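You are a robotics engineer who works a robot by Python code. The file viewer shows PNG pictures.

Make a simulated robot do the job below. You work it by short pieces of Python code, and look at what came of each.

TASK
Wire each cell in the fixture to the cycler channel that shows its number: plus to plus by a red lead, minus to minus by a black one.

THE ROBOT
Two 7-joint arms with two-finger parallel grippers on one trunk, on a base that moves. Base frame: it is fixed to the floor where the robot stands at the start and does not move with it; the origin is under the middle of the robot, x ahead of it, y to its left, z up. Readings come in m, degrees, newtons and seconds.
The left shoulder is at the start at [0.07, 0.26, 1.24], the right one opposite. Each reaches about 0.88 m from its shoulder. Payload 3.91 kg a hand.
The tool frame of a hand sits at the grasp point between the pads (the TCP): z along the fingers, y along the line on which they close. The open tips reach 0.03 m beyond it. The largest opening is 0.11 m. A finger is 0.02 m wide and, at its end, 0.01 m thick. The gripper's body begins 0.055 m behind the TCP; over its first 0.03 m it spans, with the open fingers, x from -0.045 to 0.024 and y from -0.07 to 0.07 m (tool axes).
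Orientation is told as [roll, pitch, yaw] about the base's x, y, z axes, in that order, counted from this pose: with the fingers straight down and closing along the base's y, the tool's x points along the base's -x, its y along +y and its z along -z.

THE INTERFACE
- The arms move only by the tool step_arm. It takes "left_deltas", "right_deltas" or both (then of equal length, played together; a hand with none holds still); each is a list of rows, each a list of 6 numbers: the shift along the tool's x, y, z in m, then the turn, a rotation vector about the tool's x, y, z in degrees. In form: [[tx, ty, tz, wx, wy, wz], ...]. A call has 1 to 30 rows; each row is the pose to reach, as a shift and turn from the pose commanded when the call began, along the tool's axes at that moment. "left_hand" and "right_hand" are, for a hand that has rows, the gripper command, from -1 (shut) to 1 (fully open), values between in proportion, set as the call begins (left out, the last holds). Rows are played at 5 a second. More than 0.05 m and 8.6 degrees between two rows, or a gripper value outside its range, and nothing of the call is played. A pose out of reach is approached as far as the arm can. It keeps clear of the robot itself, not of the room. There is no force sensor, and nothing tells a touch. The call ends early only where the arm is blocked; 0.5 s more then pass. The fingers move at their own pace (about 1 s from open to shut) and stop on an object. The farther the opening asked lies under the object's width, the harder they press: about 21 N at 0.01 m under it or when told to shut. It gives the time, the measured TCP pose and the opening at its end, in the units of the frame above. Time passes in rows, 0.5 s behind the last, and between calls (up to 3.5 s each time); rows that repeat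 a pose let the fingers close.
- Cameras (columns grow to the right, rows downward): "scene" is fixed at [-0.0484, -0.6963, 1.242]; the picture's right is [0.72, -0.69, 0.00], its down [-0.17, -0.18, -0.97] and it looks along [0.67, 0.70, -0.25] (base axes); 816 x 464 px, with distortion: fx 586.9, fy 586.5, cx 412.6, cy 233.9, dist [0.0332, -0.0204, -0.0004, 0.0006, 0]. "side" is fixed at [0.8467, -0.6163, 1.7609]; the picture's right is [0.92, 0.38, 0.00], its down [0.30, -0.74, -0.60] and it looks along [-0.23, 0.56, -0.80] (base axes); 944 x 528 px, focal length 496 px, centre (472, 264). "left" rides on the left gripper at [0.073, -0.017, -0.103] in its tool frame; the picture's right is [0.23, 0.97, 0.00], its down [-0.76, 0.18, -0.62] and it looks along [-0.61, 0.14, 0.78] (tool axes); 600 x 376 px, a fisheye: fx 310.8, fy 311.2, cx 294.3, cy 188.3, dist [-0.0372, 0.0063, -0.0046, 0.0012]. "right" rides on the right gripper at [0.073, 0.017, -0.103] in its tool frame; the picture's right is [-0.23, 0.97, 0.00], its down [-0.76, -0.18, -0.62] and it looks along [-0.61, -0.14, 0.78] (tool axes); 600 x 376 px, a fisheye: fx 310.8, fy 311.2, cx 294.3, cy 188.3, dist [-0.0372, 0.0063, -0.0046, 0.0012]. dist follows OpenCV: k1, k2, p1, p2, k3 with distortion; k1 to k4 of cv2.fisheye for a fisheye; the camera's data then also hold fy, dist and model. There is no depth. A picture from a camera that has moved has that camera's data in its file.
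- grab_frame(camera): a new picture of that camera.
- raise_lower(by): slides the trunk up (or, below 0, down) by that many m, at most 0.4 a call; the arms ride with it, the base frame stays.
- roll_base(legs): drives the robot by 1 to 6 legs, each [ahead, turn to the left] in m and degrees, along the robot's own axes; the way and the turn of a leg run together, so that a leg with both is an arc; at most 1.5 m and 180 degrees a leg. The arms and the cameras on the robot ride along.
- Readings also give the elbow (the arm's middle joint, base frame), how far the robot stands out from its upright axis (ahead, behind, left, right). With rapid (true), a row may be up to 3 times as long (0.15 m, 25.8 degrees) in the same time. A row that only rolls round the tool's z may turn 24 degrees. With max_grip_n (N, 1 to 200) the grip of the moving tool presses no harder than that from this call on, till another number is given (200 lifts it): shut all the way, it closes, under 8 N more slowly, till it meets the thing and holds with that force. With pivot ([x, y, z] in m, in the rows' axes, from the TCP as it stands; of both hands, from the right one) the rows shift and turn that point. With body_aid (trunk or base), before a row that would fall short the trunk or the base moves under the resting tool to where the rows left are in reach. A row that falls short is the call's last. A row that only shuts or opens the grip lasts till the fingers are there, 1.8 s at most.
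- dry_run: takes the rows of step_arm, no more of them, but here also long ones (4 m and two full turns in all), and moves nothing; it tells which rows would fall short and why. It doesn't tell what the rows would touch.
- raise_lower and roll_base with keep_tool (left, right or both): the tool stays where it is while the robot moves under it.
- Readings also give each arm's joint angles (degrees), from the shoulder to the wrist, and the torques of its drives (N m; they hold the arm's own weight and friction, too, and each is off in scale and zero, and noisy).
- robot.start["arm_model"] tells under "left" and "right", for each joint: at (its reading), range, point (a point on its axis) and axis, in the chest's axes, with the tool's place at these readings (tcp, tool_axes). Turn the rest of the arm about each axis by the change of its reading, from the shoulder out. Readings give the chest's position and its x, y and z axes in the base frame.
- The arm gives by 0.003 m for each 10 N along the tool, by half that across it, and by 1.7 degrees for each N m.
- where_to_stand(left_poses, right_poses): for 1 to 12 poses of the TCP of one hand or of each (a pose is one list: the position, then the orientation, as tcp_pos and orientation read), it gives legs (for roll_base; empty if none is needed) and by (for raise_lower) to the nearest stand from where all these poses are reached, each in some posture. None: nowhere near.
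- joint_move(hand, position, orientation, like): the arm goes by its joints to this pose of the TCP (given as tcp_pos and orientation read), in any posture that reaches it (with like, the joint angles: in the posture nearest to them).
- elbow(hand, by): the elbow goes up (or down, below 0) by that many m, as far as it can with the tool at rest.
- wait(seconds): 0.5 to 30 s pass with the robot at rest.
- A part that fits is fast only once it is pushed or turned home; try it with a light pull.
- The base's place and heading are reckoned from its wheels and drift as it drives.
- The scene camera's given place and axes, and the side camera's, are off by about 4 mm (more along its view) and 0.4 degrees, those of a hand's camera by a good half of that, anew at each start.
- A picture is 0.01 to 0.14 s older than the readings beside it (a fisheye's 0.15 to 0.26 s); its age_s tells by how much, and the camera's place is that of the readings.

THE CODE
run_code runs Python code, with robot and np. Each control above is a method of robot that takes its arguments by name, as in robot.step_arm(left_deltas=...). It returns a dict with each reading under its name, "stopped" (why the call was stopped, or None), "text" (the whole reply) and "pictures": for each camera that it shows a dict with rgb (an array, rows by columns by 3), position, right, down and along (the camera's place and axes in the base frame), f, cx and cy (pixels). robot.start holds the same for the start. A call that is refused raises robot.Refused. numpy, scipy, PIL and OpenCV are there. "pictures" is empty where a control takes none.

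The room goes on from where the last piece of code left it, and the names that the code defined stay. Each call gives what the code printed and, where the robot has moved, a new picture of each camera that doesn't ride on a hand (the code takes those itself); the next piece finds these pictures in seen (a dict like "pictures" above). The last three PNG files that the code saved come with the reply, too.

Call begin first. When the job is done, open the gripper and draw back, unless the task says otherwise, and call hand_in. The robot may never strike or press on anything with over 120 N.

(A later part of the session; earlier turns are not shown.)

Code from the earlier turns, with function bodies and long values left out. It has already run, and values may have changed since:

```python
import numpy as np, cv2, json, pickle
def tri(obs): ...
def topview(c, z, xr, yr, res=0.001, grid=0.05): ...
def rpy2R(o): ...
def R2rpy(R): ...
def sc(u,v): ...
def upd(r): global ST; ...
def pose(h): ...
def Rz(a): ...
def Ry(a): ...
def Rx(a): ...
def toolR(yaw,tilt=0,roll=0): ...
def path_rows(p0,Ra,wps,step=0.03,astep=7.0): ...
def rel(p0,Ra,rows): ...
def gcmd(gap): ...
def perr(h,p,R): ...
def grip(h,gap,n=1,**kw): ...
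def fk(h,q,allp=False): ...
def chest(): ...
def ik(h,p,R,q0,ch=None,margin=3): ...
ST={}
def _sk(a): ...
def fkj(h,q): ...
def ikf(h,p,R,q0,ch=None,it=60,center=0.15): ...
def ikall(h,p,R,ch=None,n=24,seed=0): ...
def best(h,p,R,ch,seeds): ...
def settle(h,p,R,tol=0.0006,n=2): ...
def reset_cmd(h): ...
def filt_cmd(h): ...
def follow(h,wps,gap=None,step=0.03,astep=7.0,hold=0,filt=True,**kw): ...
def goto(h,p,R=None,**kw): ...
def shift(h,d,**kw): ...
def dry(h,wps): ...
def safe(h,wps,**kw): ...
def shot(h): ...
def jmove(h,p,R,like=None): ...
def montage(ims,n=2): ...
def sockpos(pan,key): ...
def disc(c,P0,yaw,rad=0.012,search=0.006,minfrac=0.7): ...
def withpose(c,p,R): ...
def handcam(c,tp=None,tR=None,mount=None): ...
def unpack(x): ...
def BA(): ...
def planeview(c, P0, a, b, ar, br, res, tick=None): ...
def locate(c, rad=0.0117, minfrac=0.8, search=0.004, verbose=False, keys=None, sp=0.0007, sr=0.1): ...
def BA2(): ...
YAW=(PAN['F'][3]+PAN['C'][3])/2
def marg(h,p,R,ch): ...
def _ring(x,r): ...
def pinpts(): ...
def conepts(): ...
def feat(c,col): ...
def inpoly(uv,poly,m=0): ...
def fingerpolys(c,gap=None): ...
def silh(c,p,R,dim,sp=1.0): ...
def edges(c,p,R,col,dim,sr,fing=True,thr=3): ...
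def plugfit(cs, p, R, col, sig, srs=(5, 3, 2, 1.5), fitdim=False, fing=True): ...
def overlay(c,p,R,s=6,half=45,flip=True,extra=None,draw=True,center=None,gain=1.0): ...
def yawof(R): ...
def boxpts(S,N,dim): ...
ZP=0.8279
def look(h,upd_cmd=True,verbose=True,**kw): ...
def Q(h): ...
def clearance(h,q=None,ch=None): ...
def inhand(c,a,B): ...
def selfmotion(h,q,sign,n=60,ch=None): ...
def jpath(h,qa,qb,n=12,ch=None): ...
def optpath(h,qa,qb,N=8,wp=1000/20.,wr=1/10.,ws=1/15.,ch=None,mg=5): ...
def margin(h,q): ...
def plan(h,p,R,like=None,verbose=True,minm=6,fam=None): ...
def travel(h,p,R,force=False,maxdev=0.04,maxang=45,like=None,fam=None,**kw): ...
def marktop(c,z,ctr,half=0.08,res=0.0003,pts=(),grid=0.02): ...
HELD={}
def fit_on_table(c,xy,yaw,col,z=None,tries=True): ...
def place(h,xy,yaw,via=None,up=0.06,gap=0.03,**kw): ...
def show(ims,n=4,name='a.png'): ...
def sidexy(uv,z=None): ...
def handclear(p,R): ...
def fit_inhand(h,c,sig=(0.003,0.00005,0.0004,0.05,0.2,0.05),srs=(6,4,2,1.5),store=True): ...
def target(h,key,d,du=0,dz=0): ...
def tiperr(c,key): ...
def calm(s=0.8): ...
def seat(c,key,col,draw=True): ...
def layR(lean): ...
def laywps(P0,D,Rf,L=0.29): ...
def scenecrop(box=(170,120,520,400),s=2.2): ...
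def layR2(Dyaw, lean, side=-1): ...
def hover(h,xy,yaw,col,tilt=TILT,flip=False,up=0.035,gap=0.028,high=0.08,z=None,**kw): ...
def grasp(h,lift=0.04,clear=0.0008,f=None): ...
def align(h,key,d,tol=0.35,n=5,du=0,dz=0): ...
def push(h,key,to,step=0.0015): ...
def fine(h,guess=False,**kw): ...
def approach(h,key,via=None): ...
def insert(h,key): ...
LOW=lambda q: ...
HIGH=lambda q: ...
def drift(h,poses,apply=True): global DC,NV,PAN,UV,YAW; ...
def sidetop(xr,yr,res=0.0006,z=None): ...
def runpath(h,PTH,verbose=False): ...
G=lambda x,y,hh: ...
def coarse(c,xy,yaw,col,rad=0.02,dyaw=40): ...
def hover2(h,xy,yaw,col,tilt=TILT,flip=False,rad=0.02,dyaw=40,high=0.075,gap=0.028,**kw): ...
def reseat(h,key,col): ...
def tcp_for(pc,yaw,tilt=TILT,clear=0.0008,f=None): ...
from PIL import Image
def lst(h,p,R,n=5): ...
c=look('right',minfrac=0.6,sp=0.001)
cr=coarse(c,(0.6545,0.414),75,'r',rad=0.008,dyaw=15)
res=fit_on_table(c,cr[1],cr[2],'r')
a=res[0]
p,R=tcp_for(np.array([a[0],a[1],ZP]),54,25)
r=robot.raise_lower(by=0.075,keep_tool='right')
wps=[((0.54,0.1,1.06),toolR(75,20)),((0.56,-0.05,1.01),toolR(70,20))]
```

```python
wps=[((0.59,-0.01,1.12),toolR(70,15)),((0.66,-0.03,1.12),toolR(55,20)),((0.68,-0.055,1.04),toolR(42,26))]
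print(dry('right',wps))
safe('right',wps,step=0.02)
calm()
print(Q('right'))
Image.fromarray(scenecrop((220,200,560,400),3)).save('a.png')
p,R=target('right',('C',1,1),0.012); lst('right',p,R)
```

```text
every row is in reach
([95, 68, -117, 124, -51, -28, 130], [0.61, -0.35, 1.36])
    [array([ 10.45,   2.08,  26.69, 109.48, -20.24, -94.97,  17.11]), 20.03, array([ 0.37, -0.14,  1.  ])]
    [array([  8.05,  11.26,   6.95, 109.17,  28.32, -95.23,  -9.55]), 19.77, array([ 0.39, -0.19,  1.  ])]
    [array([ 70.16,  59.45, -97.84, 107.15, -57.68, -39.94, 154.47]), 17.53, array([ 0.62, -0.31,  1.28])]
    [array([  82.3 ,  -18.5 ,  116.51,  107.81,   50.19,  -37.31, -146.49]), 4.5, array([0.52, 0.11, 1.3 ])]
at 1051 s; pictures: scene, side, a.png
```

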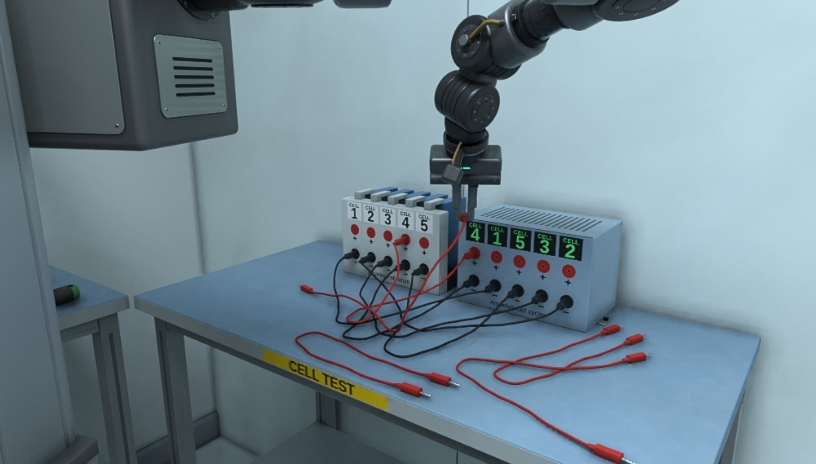

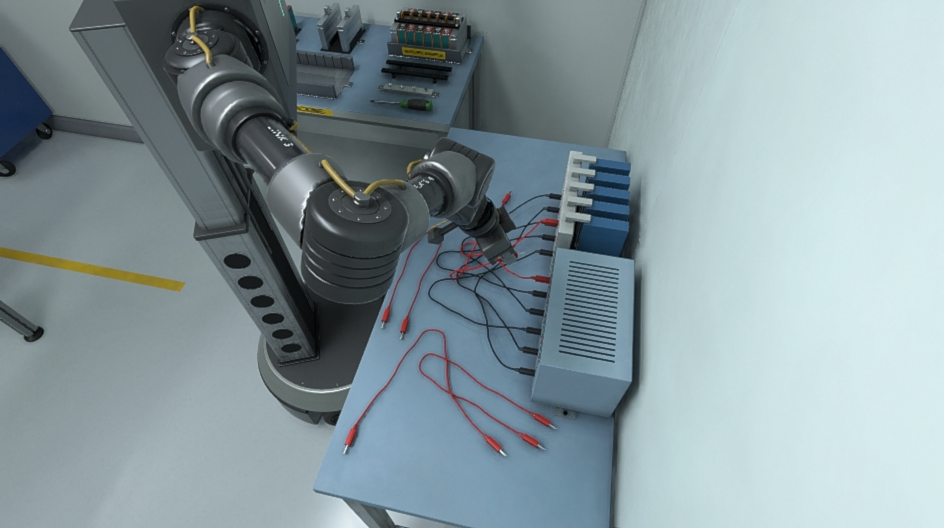

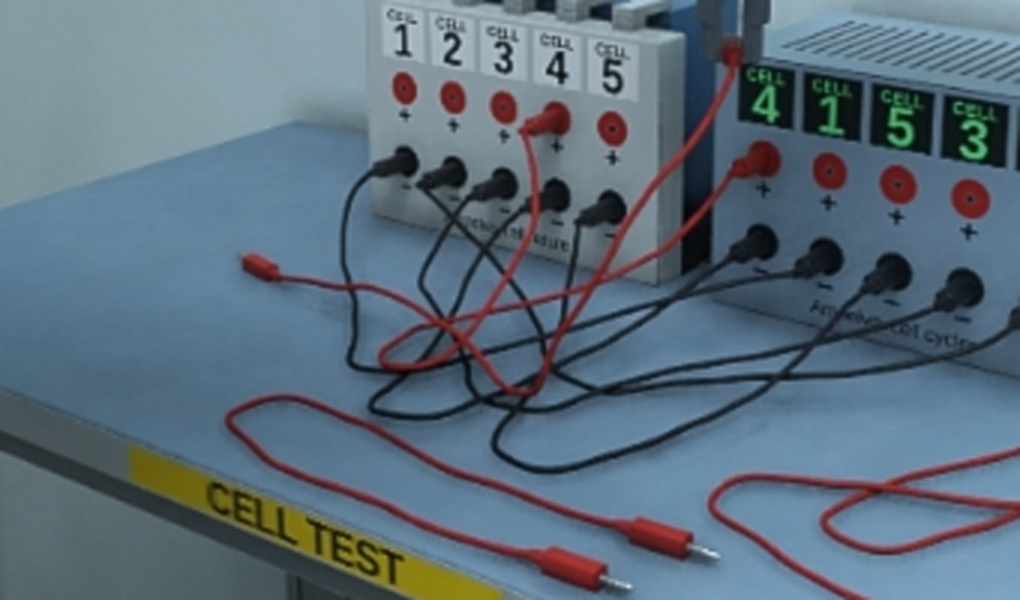

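```python
safe('right',[((0.695,-0.067,0.99),toolR(YAW+8,26))])
print(Q('right'))
approach('right',('C',1,1))
show(HELD['right']['ims'],name='b.png')
c=shot('right'); Image.fromarray(c['rgb']).resize((1200,752)).rotate(180).save('a.png')
```

```text
([88, 62, -118, 118, -53, -38, 155], [0.63, -0.32, 1.34])
in hand [-1.0664 -0.0388 26.4285] {'n': 29, 'med': 0.31, 'd': array([ 0.23, -0.01, -0.14, -0.  ,  0.09,  0.01])} ([83, 57, -118, 107, -49, -37, 158], [0.64, -0.29, 1.33]) 0.126
  align [-3.23  0.69  0.93] [-0.12 -0.07  0.1 ] 13 0.06
at 1056 s; pictures: scene, side, b.png, a.png
```

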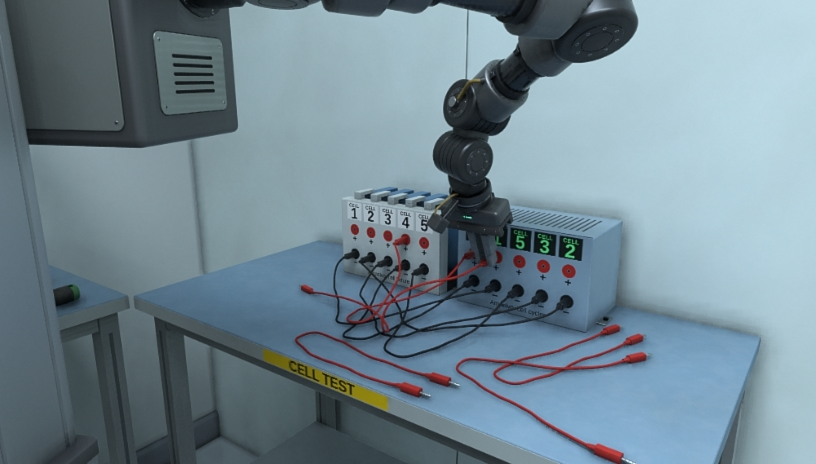

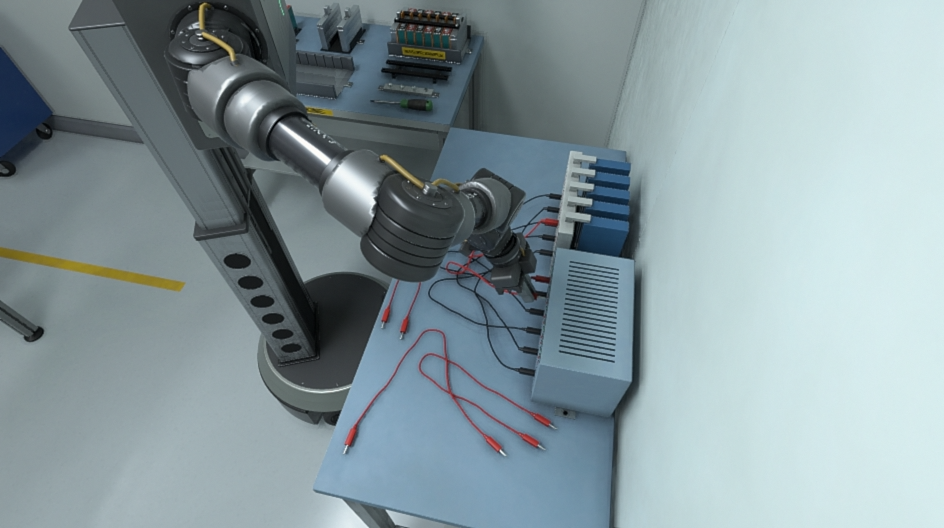

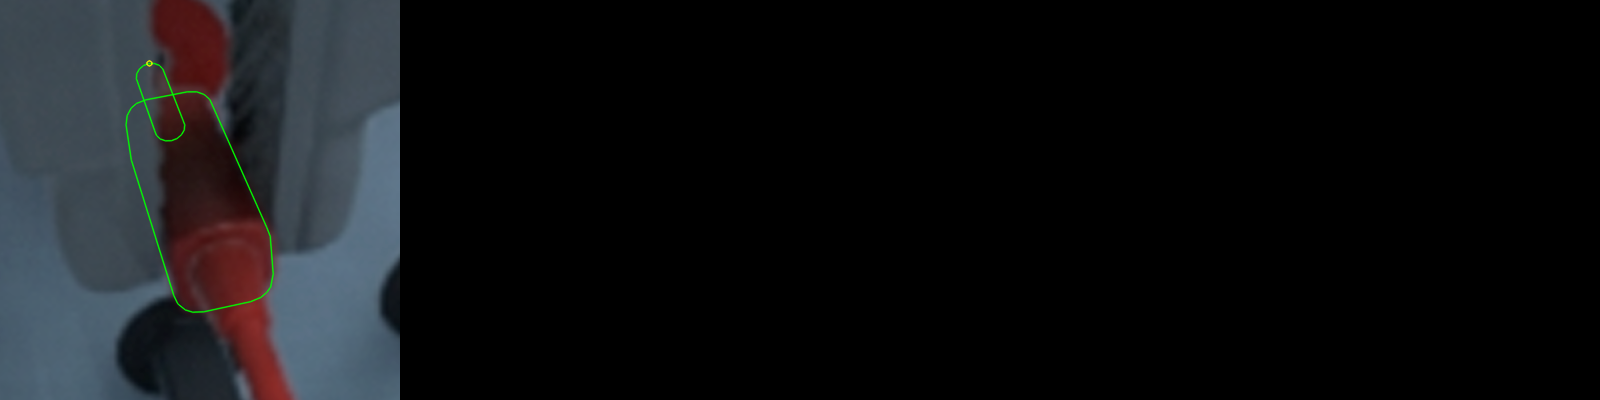

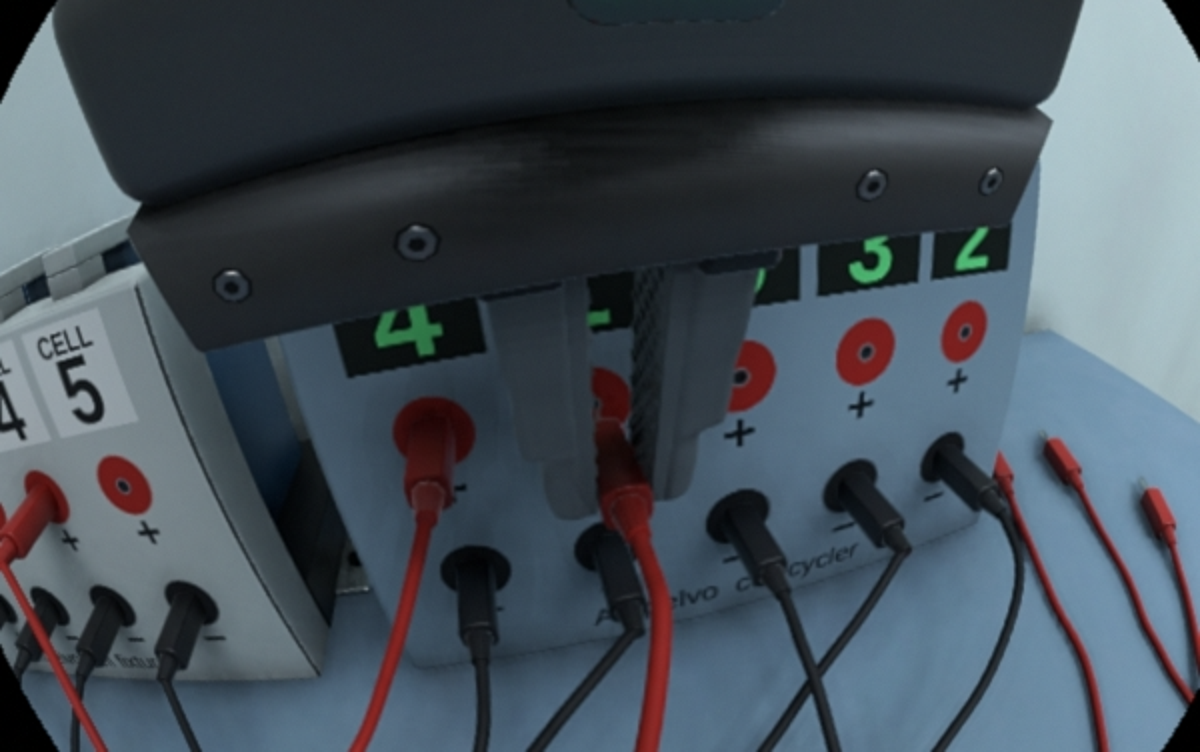

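```python
insert('right',('C',1,1))
print(pose('right')[0])
```

```text
cmd 4.0 is [3.52 0.31 0.52] n 13 slip [0.21 0.07] t6 -0.32 gap 0.0108
  cmd 11.0 is [9.34 0.32 0.54] n 13 slip [0.05 0.  ] t6 -0.5 gap 0.0108
  cmd 21.0 is [16.25  0.38  0.47] n 13 slip [0.52 0.06] t6 -1.31 gap 0.0108
  cmd 23.5 is [16.26  0.43  0.42] n 13 slip [0.56 0.04] t6 -1.87 gap 0.0108
  cmd 14.1 is [16.31  0.42  0.48] n 13 slip [0.48 0.06] t6 0.36 gap 0.0108
  cmd 20.8 is [16.27  0.44  0.46] n 13 slip [0.55 0.05] t6 -1.12 gap 0.0108
  home at 16.3, the pull moved it -0.05, tcp 27.8 from the panel
  seat [ 1.16  0.09 -0.04 -4.01  0.17 -0.55] 70 0.18
[ 0.7165 -0.0628  1.0069]
at 1072 s; pictures: scene, side, a.png
```

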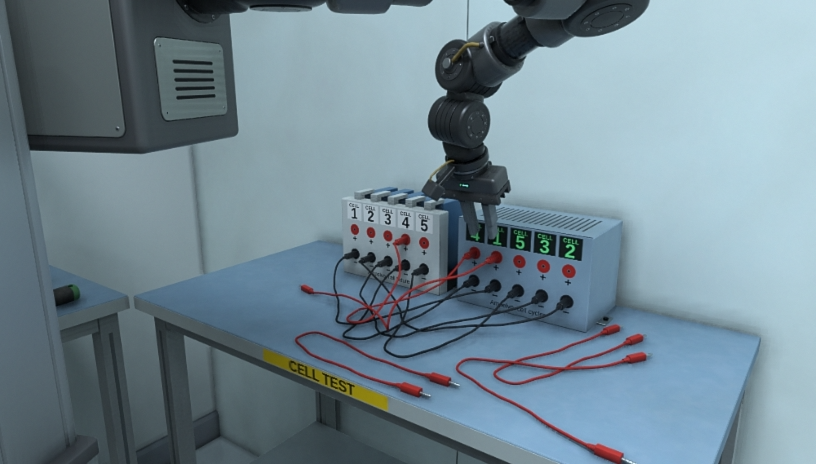

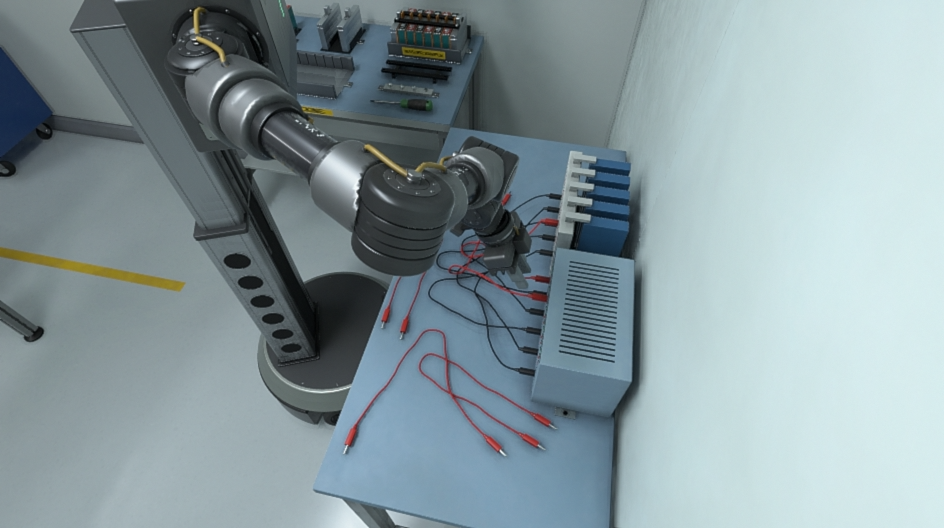

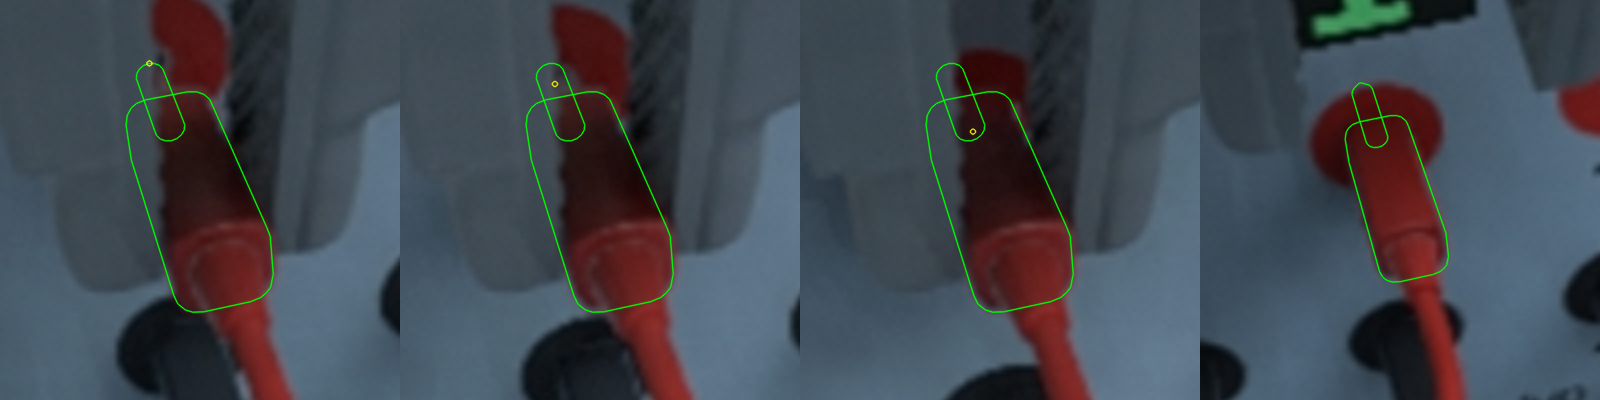

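```python
safe('right',[((0.66,-0.02,1.03),toolR(45,25)),((0.58,0.18,1.0),toolR(80,22))],gap=0.028)
H=hover2('right',(0.575,0.275),82,'r',rad=0.025)
c=H['c']
Image.fromarray(topview(c,ZP,(0.48,0.70),(0.14,0.38),0.0003)).save('a.png')
show([H['im']],name='b.png')
```

```text
coarse 118 [0.575 0.272] 87
locate right 3 [ 1.42  0.05 -0.67 -0.    0.    0.  ] 0.020179947275110622
plug [0.5753 0.2715] 86.9 {'n': 121, 'med': 0.1, 'd': array([-0.5 , -0.35, -0.01, -0.01,  0.01, -0.09]), 'frac': 0.87} ([75, 18, -116, 83, -33, -15, 98], [0.62, -0.04, 1.25]) 0.113
at 1079 s; pictures: scene, side, a.png, b.png
```

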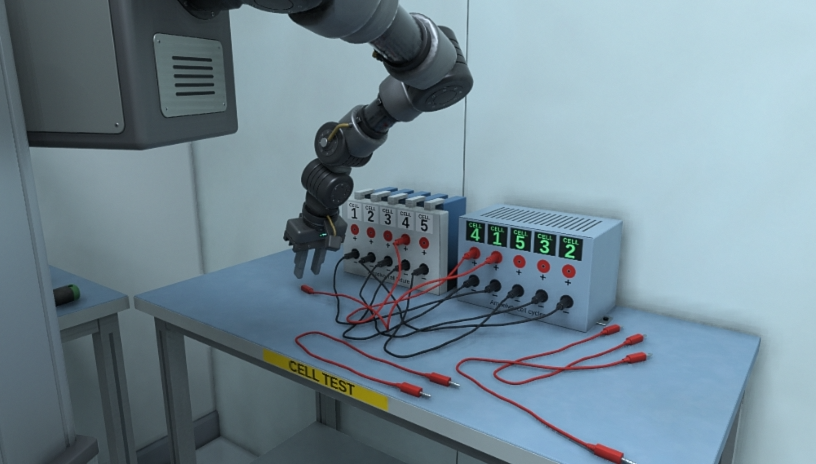

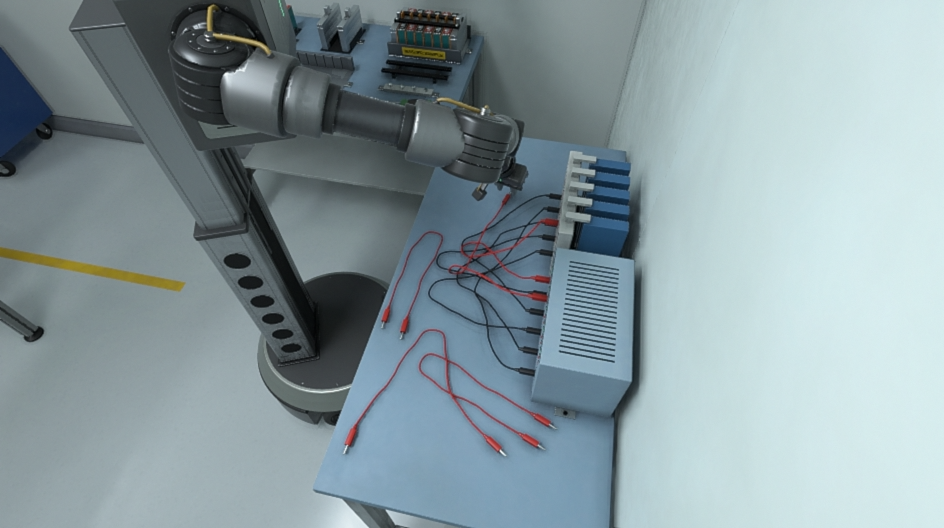

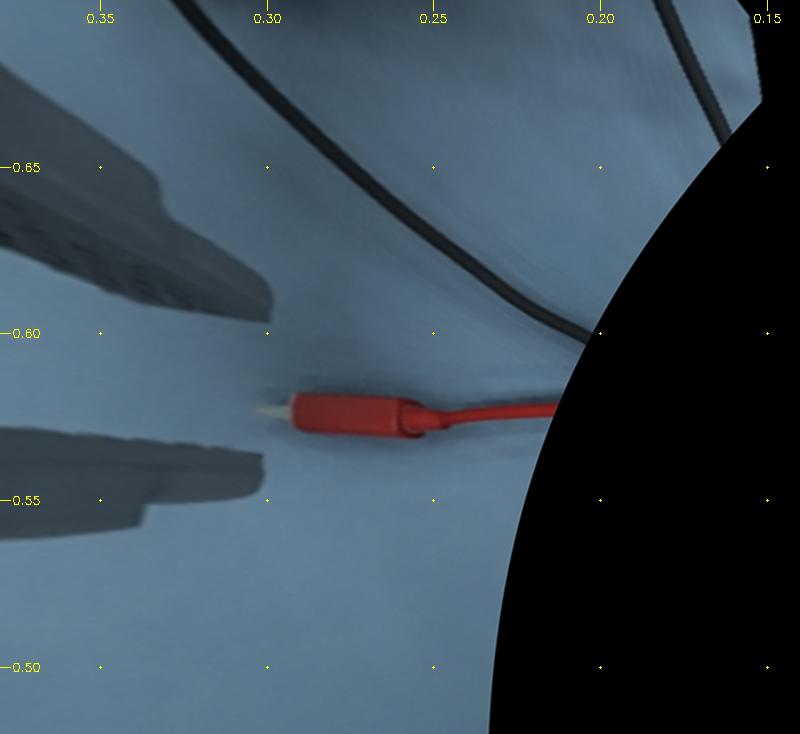

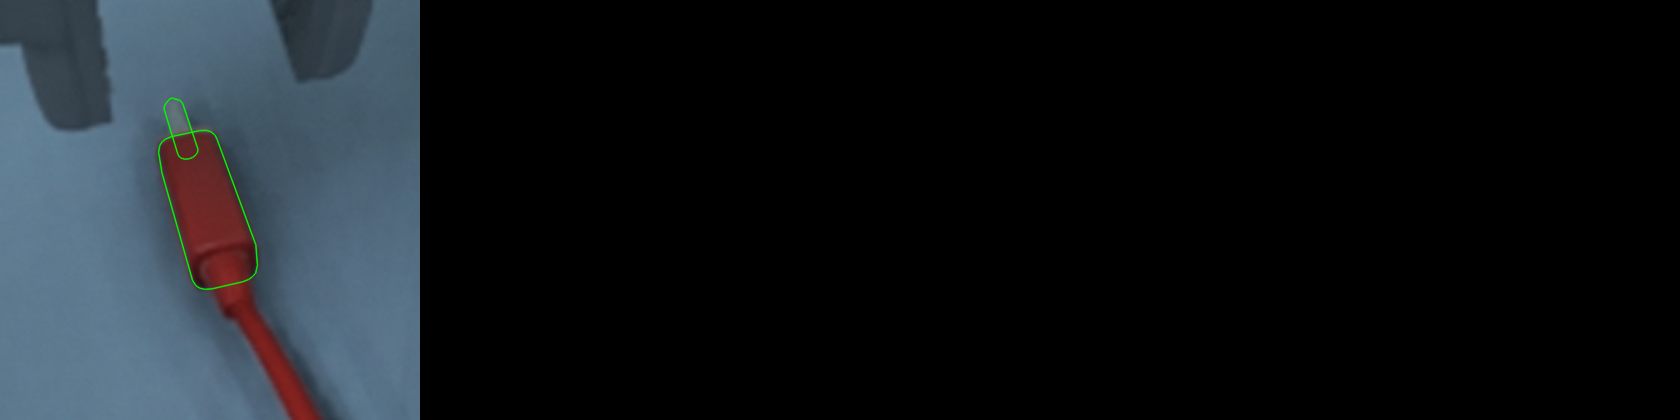

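```python
grasp('right',lift=0.05)
show(H['ims'],name='b.png')
safe('right',[((0.58,0.26,1.0),toolR(62,25))])
travel('right',np.array((0.62,0.27,0.995)),toolR(YAW+5,27),force=True,fam=LOW,maxdev=0.04)
print(Q('right'))
approach('right',('F',0,1))
show(HELD['right']['ims'],name='c.png')
c=shot('right'); Image.fromarray(c['rgb']).resize((1200,752)).rotate(180).save('a.png')
```

```text
grasp: table [ 1.3458  0.     25.364 ] n 2 fit [ 1.9915 -0.0576 24.262 ] {'n': 35, 'med': 0.19, 'd': array([-1.05, -0.06,  0.73, -0.  ,  0.11,  0.02])} gap 0.0108 0.0108
plan right [  34.    3.  -41.   90.    8. -100.   50.] dev 0.028 ang 23 clear 0.169 margin 15 zmin 0.989 n 3
([34, 3, -40, 90, 4, -100, 52], [0.46, -0.04, 1.06])
in hand [ 1.8735 -0.0864 24.3613] {'n': 35, 'med': 0.32, 'd': array([ 0.15, -0.03, -0.04, -0.  ,  0.11,  0.01])} ([36, 1, -36, 74, 5, -90, 52], [0.47, -0.02, 1.08]) 0.119
  align [-4.59  0.29 -0.3 ] [ 0.13  0.23 -0.23] 11 0.14
  align [-2.88  0.42  0.6 ] [-0.27  0.06  0.24] 11 0.11
at 1097 s; pictures: scene, side, b.png, c.png, a.png
```

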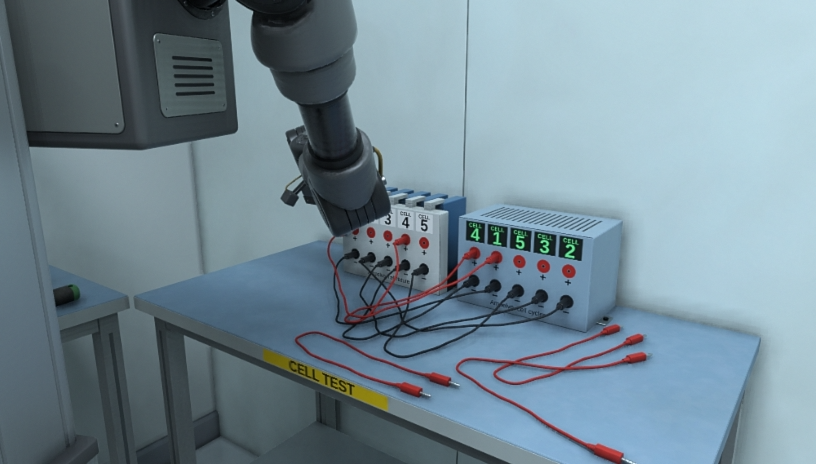

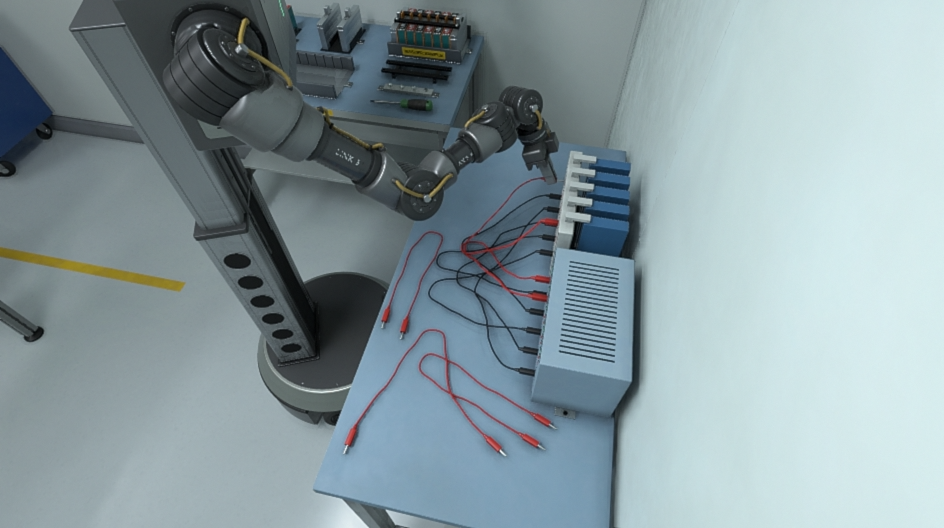

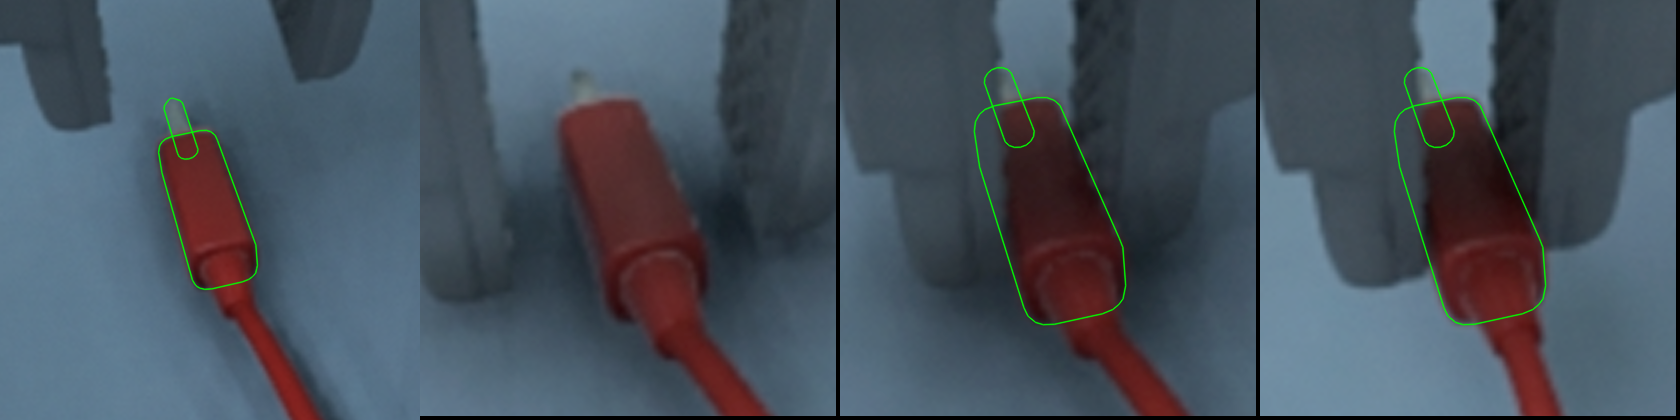

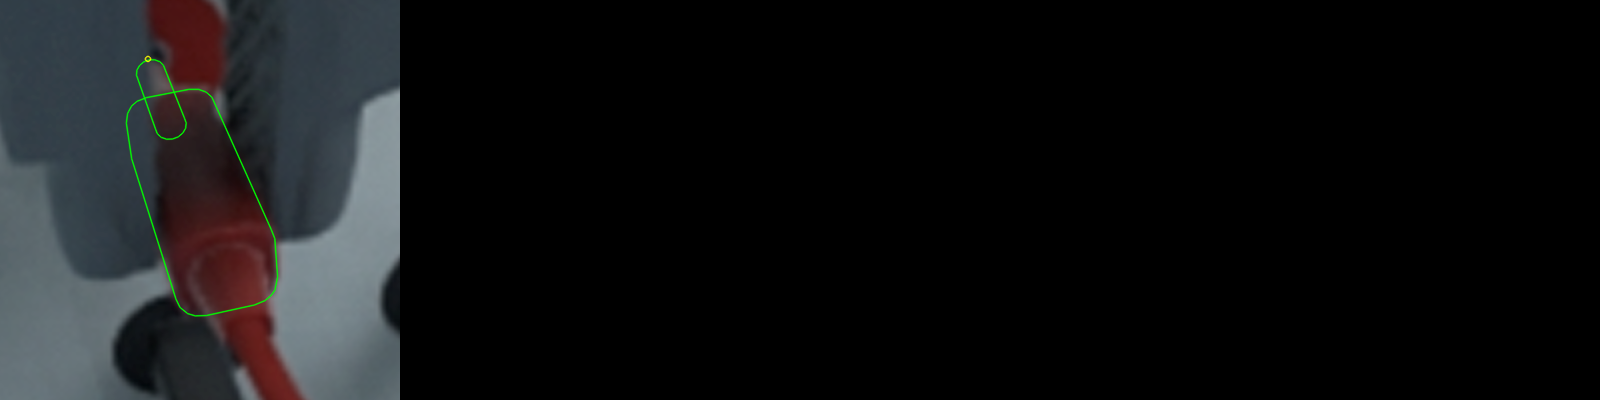

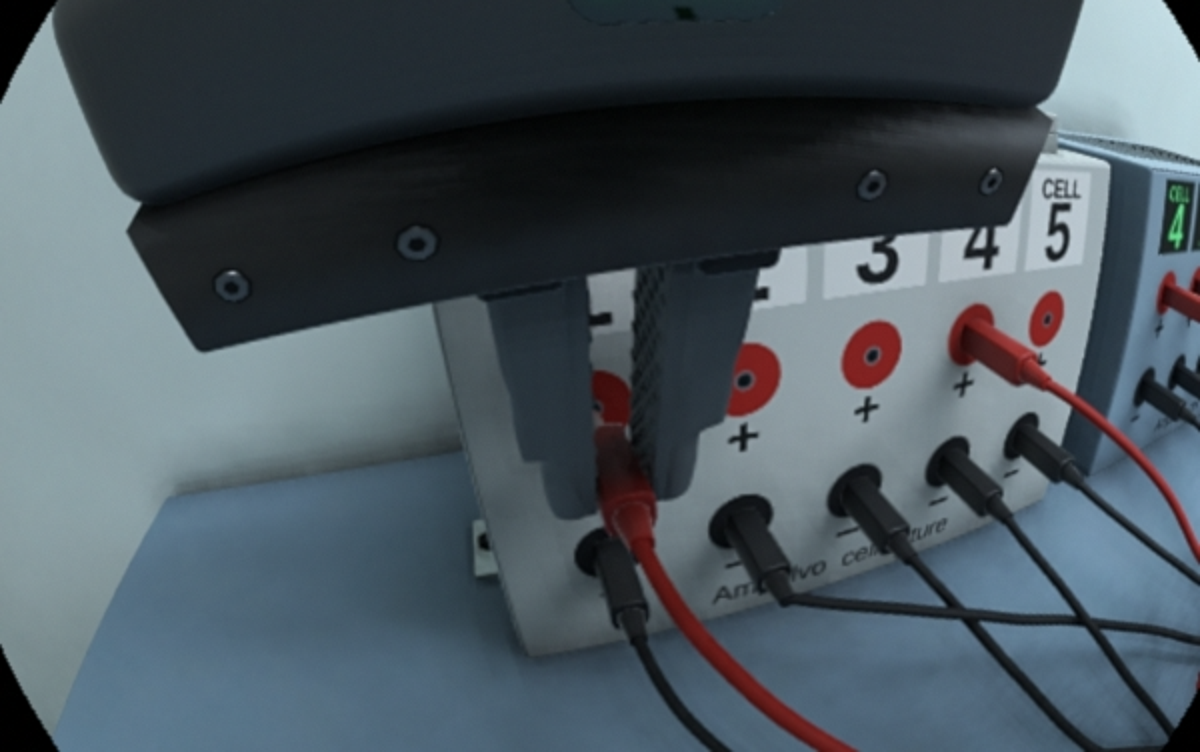

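```python
insert('right',('F',0,1))
print(pose('right')[0])
```

```text
cmd 4.0 is [4.33 0.22 0.69] n 11 slip [0.22 0.06] t6 0.64 gap 0.0108
  cmd 11.0 is [9.87 0.23 0.65] n 11 slip [0.24 0.04] t6 0.96 gap 0.0108
  cmd 21.0 is [15.93  0.26  0.62] n 9 slip [0.4  0.13] t6 1.67 gap 0.0108
  cmd 23.5 is [15.98  0.28  0.57] n 10 slip [0.32 0.13] t6 2.29 gap 0.0108
  cmd 13.8 is [15.83  0.33  0.81] n 10 slip [0.36 0.09] t6 0.11 gap 0.0108
  cmd 20.5 is [15.94  0.29  0.62] n 10 slip [0.34 0.12] t6 1.76 gap 0.0108
  home at 16.0, the pull moved it 0.15, tcp 24.6 from the panel
  seat [ 0.88 -0.24  0.   -2.77  0.01 -1.89] 64 0.12
[0.6573 0.2795 1.0058]
at 1113 s; pictures: scene, side, a.png
```

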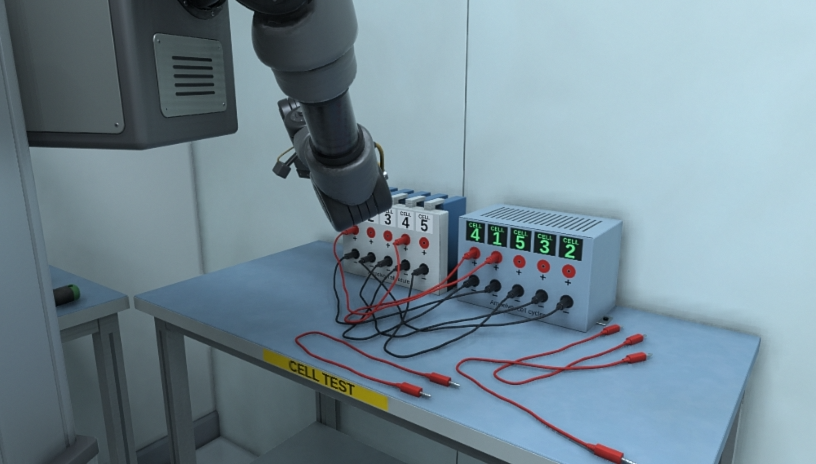

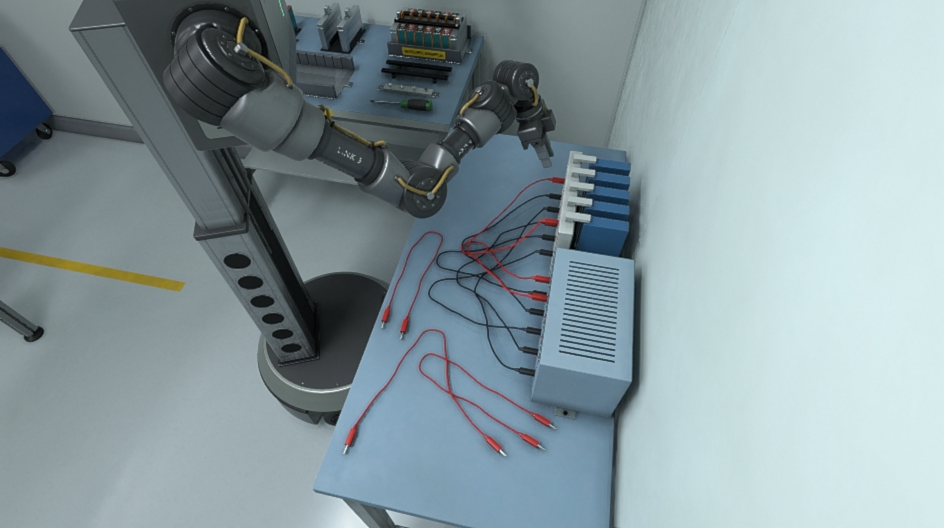

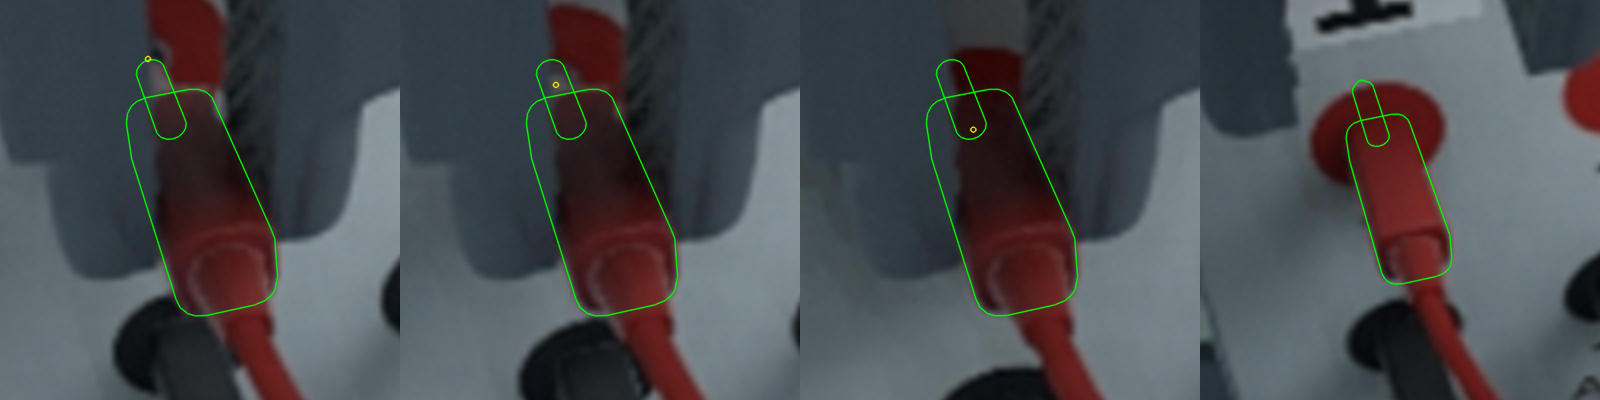

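```python
cp,cR=chest()
for dz in (0,0.05):
    ch=(cp+np.array([0,0,dz]),cR)
    for xy in [(0.458,-0.168),(0.507,-0.172)]:
      for yaw in (-78,-60):
        p,R=tcp_for(np.array([xy[0],xy[1],ZP]),yaw,25)
        s=ikall('right',p,R,ch=ch)
        print(dz,xy,yaw,[(round(float(x[1]),1),np.round(x[0]).tolist(),np.round(x[2],2).tolist()) for x in s[:3]])
Image.fromarray(sidetop((0.38,0.9),(-0.5,0.15),res=0.0006)).save('a.png')
```

```text
0 (0.458, -0.168) -78 [(9.2, [67.0, 29.0, -136.0, 121.0, -75.0, -34.0, -56.0], [0.62, -0.13, 1.21]), (1.4, [-22.0, 19.0, -8.0, 123.0, -14.0, -114.0, 140.0], [0.26, -0.33, 1.02]), (1.3, [-15.0, 35.0, -32.0, 123.0, 18.0, -114.0, 134.0], [0.34, -0.37, 1.05])]
0 (0.458, -0.168) -60 [(7.3, [-10.0, 44.0, -49.0, 125.0, 23.0, -108.0, 129.0], [0.39, -0.39, 1.08]), (7.2, [-25.0, 22.0, -10.0, 125.0, -25.0, -108.0, 137.0], [0.26, -0.35, 1.03]), (5.2, [66.0, 23.0, -141.0, 124.0, -79.0, -42.0, -60.0], [0.61, -0.1, 1.2])]
0 (0.507, -0.172) -78 [(10.8, [69.0, 36.0, -132.0, 116.0, -73.0, -31.0, -70.0], [0.63, -0.17, 1.23]), (2.3, [-17.0, 20.0, -5.0, 118.0, -10.0, -113.0, 132.0], [0.29, -0.32, 1.01]), (1.5, [-10.0, 37.0, -33.0, 118.0, 31.0, -113.0, 121.0], [0.37, -0.36, 1.05])]
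0 (0.507, -0.172) -60 [(8.9, [-15.0, 38.0, -30.0, 121.0, 17.0, -106.0, 117.0], [0.36, -0.38, 1.06]), (8.8, [-21.0, 21.0, -3.0, 121.0, -22.0, -106.0, 127.0], [0.27, -0.34, 1.02]), (8.0, [68.0, 33.0, -136.0, 119.0, -76.0, -41.0, -77.0], [0.63, -0.15, 1.22])]
0.05 (0.458, -0.168) -78 [(11.5, [59.0, 30.0, -131.0, 110.0, -72.0, -36.0, -66.0], [0.6, -0.15, 1.22]), (10.0, [-20.0, 24.0, -18.0, 114.0, -5.0, -105.0, 143.0], [0.29, -0.34, 1.08]), (8.9, [-11.0, 36.0, -44.0, 113.0, 34.0, -106.0, 127.0], [0.36, -0.36, 1.1])]
0.05 (0.458, -0.168) -60 [(15.5, [-20.0, 31.0, -24.0, 116.0, -14.0, -100.0, 142.0], [0.31, -0.37, 1.09]), (14.8, [-8.0, 42.0, -56.0, 116.0, 32.0, -100.0, 123.0], [0.39, -0.38, 1.12]), (8.0, [58.0, 26.0, -135.0, 113.0, -76.0, -45.0, -72.0], [0.59, -0.13, 1.21])]
0.05 (0.507, -0.172) -78 [(13.5, [61.0, 36.0, -127.0, 105.0, -71.0, -34.0, -78.0], [0.61, -0.18, 1.24]), (10.9, [-16.0, 22.0, -11.0, 109.0, -6.0, -104.0, 135.0], [0.3, -0.33, 1.07]), (9.4, [-9.0, 34.0, -38.0, 108.0, 39.0, -106.0, 114.0], [0.37, -0.35, 1.09])]
0.05 (0.507, -0.172) -60 [(17.1, [-19.0, 27.0, -14.0, 112.0, -17.0, -98.0, 134.0], [0.31, -0.35, 1.08]), (16.2, [-9.0, 39.0, -45.0, 111.0, 38.0, -99.0, 108.0], [0.38, -0.37, 1.11]), (11.3, [60.0, 35.0, -129.0, 109.0, -73.0, -44.0, -88.0], [0.61, -0.17, 1.23])]
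at 1113 s; pictures: a.png
```

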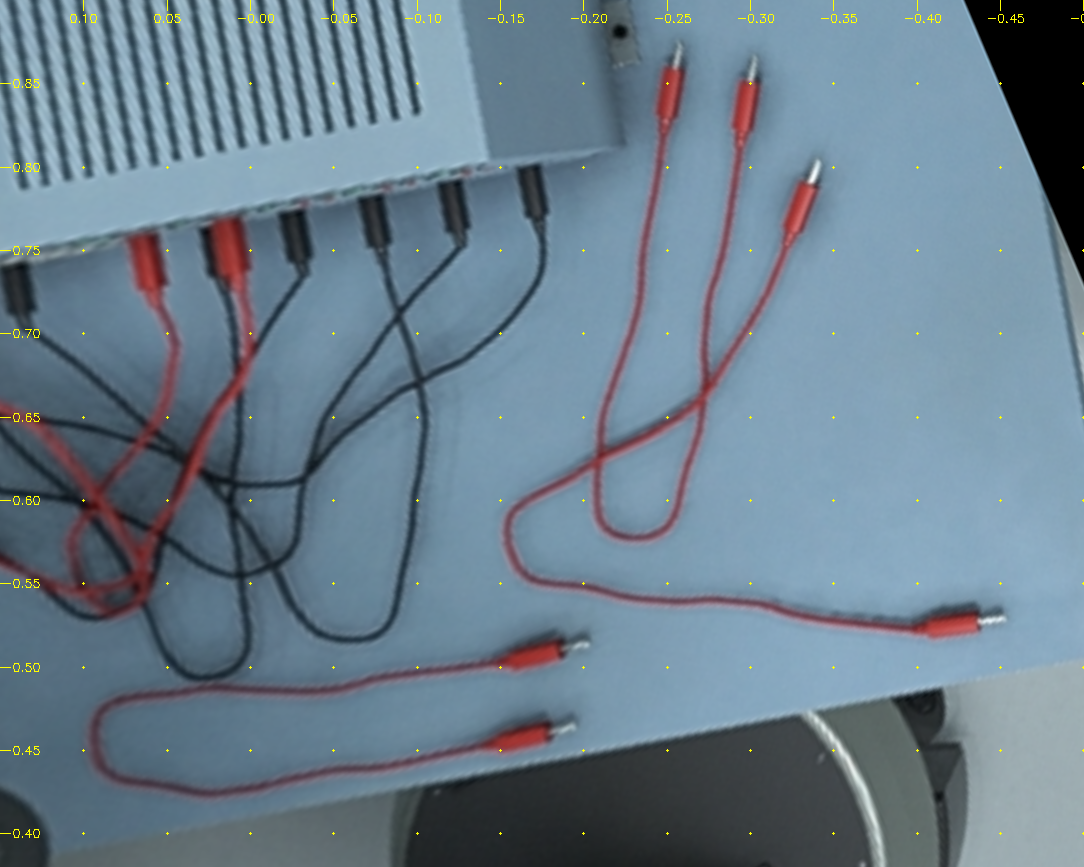

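```python
safe('right',[((0.645,0.2,1.01),toolR(YAW,28))])
r=robot.raise_lower(by=0.085,keep_tool='right'); upd(r); print(r['stopped'])
calm(); reset_cmd('right'); reset_cmd('left')
print(Q('right'),ST['chest position'])
wps=[((0.63,0.02,1.0),toolR(-5,30)),((0.56,-0.12,0.98),toolR(-40,28)),((0.46,-0.16,0.94),toolR(-75,25))]
print(dry('right',wps))
safe('right',wps,gap=0.028)
print(Q('right'),clearance('right'))
```

```text
None
([27, 11, -39, 94, 10, -95, 51], [0.46, -0.11, 1.1]) [0.0696, -0.0004, 1.4268]
right hand would fall short: row 3 (row 3: joint 6 at its end (1 is at the shoulder); short by 0.034 m and 11.0 degrees; another posture of the arm reaches the last pose; with body_aid the robot looks for a place from which the rows are in reach)
Traceback (most recent call last):
  File "code148", line 7, in <module>
    safe('right',wps,gap=0.028)
    ~~~~^^^^^^^^^^^^^^^^^^^^^^^
RuntimeError: right hand would fall short: row 3 (row 3: joint 6 at its end (1 is at the shoulder); short by 0.034 m and 11.0 degrees; another posture of the arm reaches the last pose; with body_aid the robot looks for a place from which the rows are in reach)
at 1116 s; pictures: scene, side
```

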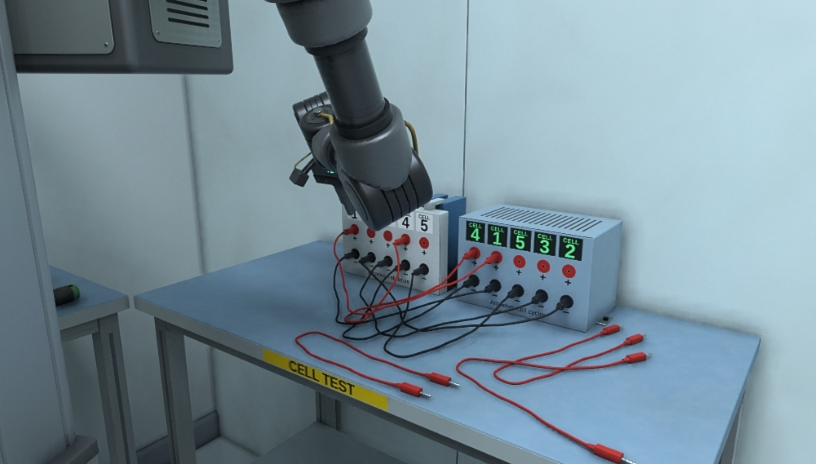

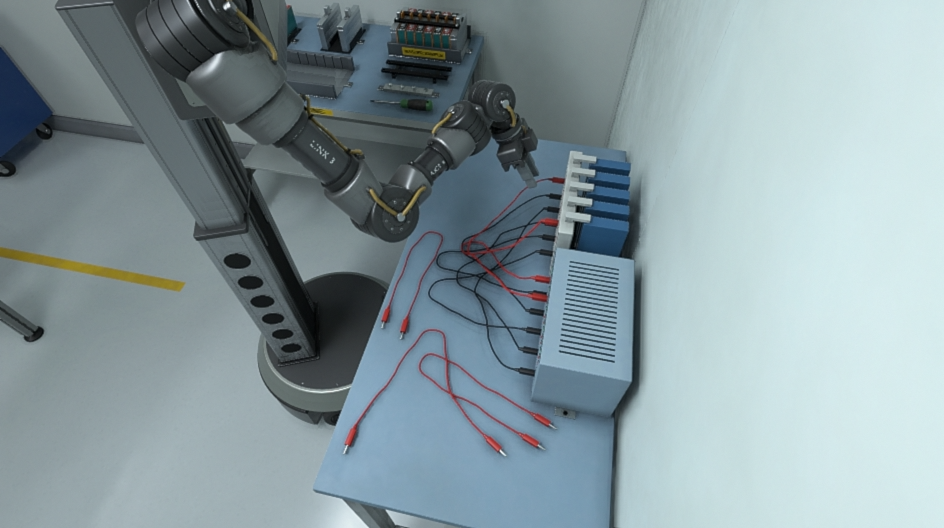

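```python
print(ST['trunk travel left (down, up)'])
r=robot.raise_lower(by=0.045,keep_tool='right'); upd(r); print(r['stopped'])
calm(); reset_cmd('right'); reset_cmd('left')
print(Q('right'),ST['chest position'])
wps=[((0.63,0.02,1.0),toolR(-5,30)),((0.56,-0.12,0.96),toolR(-40,28)),((0.46,-0.16,0.905),toolR(-75,25))]
print(dry('right',wps))
safe('right',wps,gap=0.028)
print(Q('right'),clearance('right'))
```

```text
[-0.94, 0.0]
None
([27, 11, -39, 94, 10, -95, 51], [0.46, -0.11, 1.1]) [0.0695, -0.0005, 1.4268]
every row is in reach
([-10, 40, -46, 121, 33, -111, 129], [0.38, -0.38, 1.13]) 0.174
at 1122 s; pictures: scene, side
```

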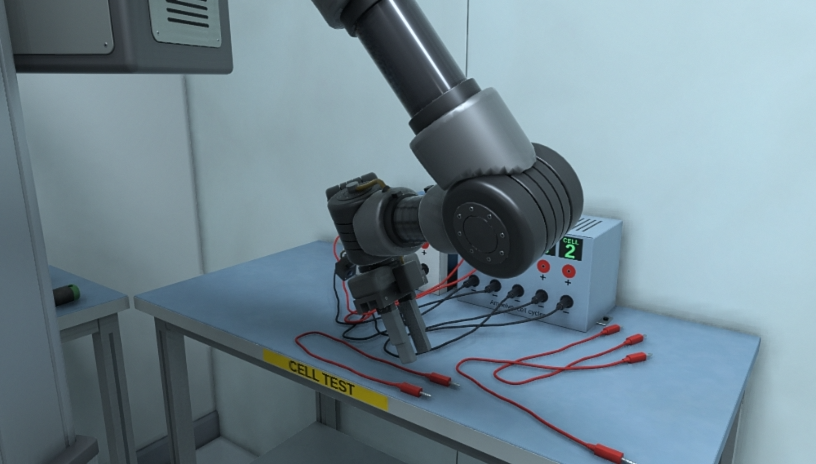

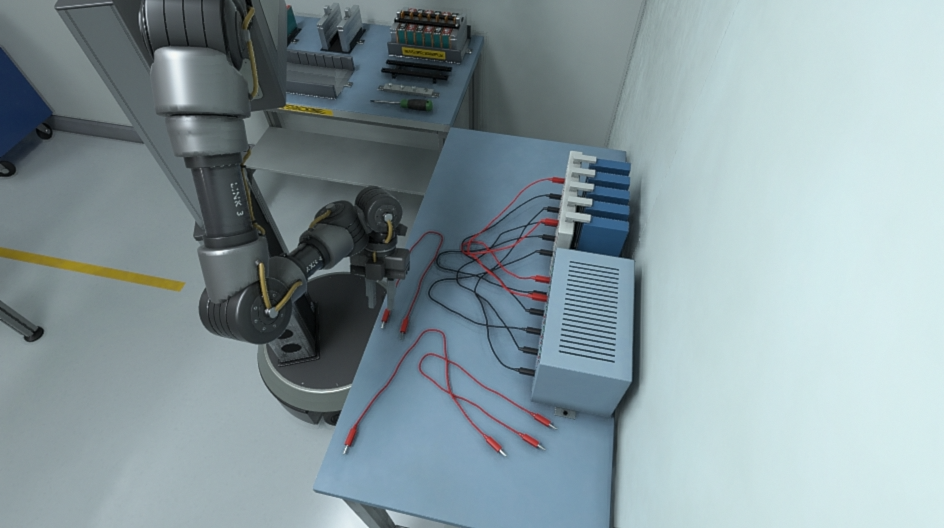

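```python
def hover3(h,xy,yaw,col,hyaw=None,up=0.035,gap=0.028,rad=0.012,dyaw=20):
    hy=yaw if hyaw is None else hyaw
    p,R=tcp_for(np.array([xy[0],xy[1],ZP]),hy,25)
    assert handclear(p,R)>0.012
    safe(h,[(p+[0,0,up],R)],gap=gap,step=0.02)
    calm()
    c=look(h,minfrac=0.6,sp=0.001)
    cr=coarse(c,xy,yaw,col,rad=rad,dyaw=dyaw)
    a,B,inf=fit_on_table(c,cr[1],cr[2],col)
    print('plug',np.round(a[:2],4),round(yawof(B),1),inf)
    HELD[h]=dict(a=a,yaw=yawof(B) if hyaw is None else hyaw,col=col,tilt=25.0,flip=False,ok=inf['med']<0.4,im=overlay(c,a,B,s=3,half=70),c=c)
    return HELD[h]
H=hover3('right',(0.458,-0.164),-78,'r')
grasp('right',lift=0.03)
show(H['ims'],name='b.png')
```

```text
locate right 0 [0. 0. 0. 0. 0. 0.] None
plug [ 0.4565 -0.1656] -77.0 {'n': 119, 'med': 0.19, 'd': array([-3.42,  0.19, -0.01, -0.03,  0.  ,  0.96]), 'frac': 0.86}
grasp: table [ 0.0357  0.     26.1048] n 0 fit [-0.0201 -0.0464 25.4077] {'n': 32, 'med': 0.19, 'd': array([-0.24, -0.05,  0.66, -0.  ,  0.09,  0.01])} gap 0.0112 0.0112
at 1128 s; pictures: scene, side, b.png
```

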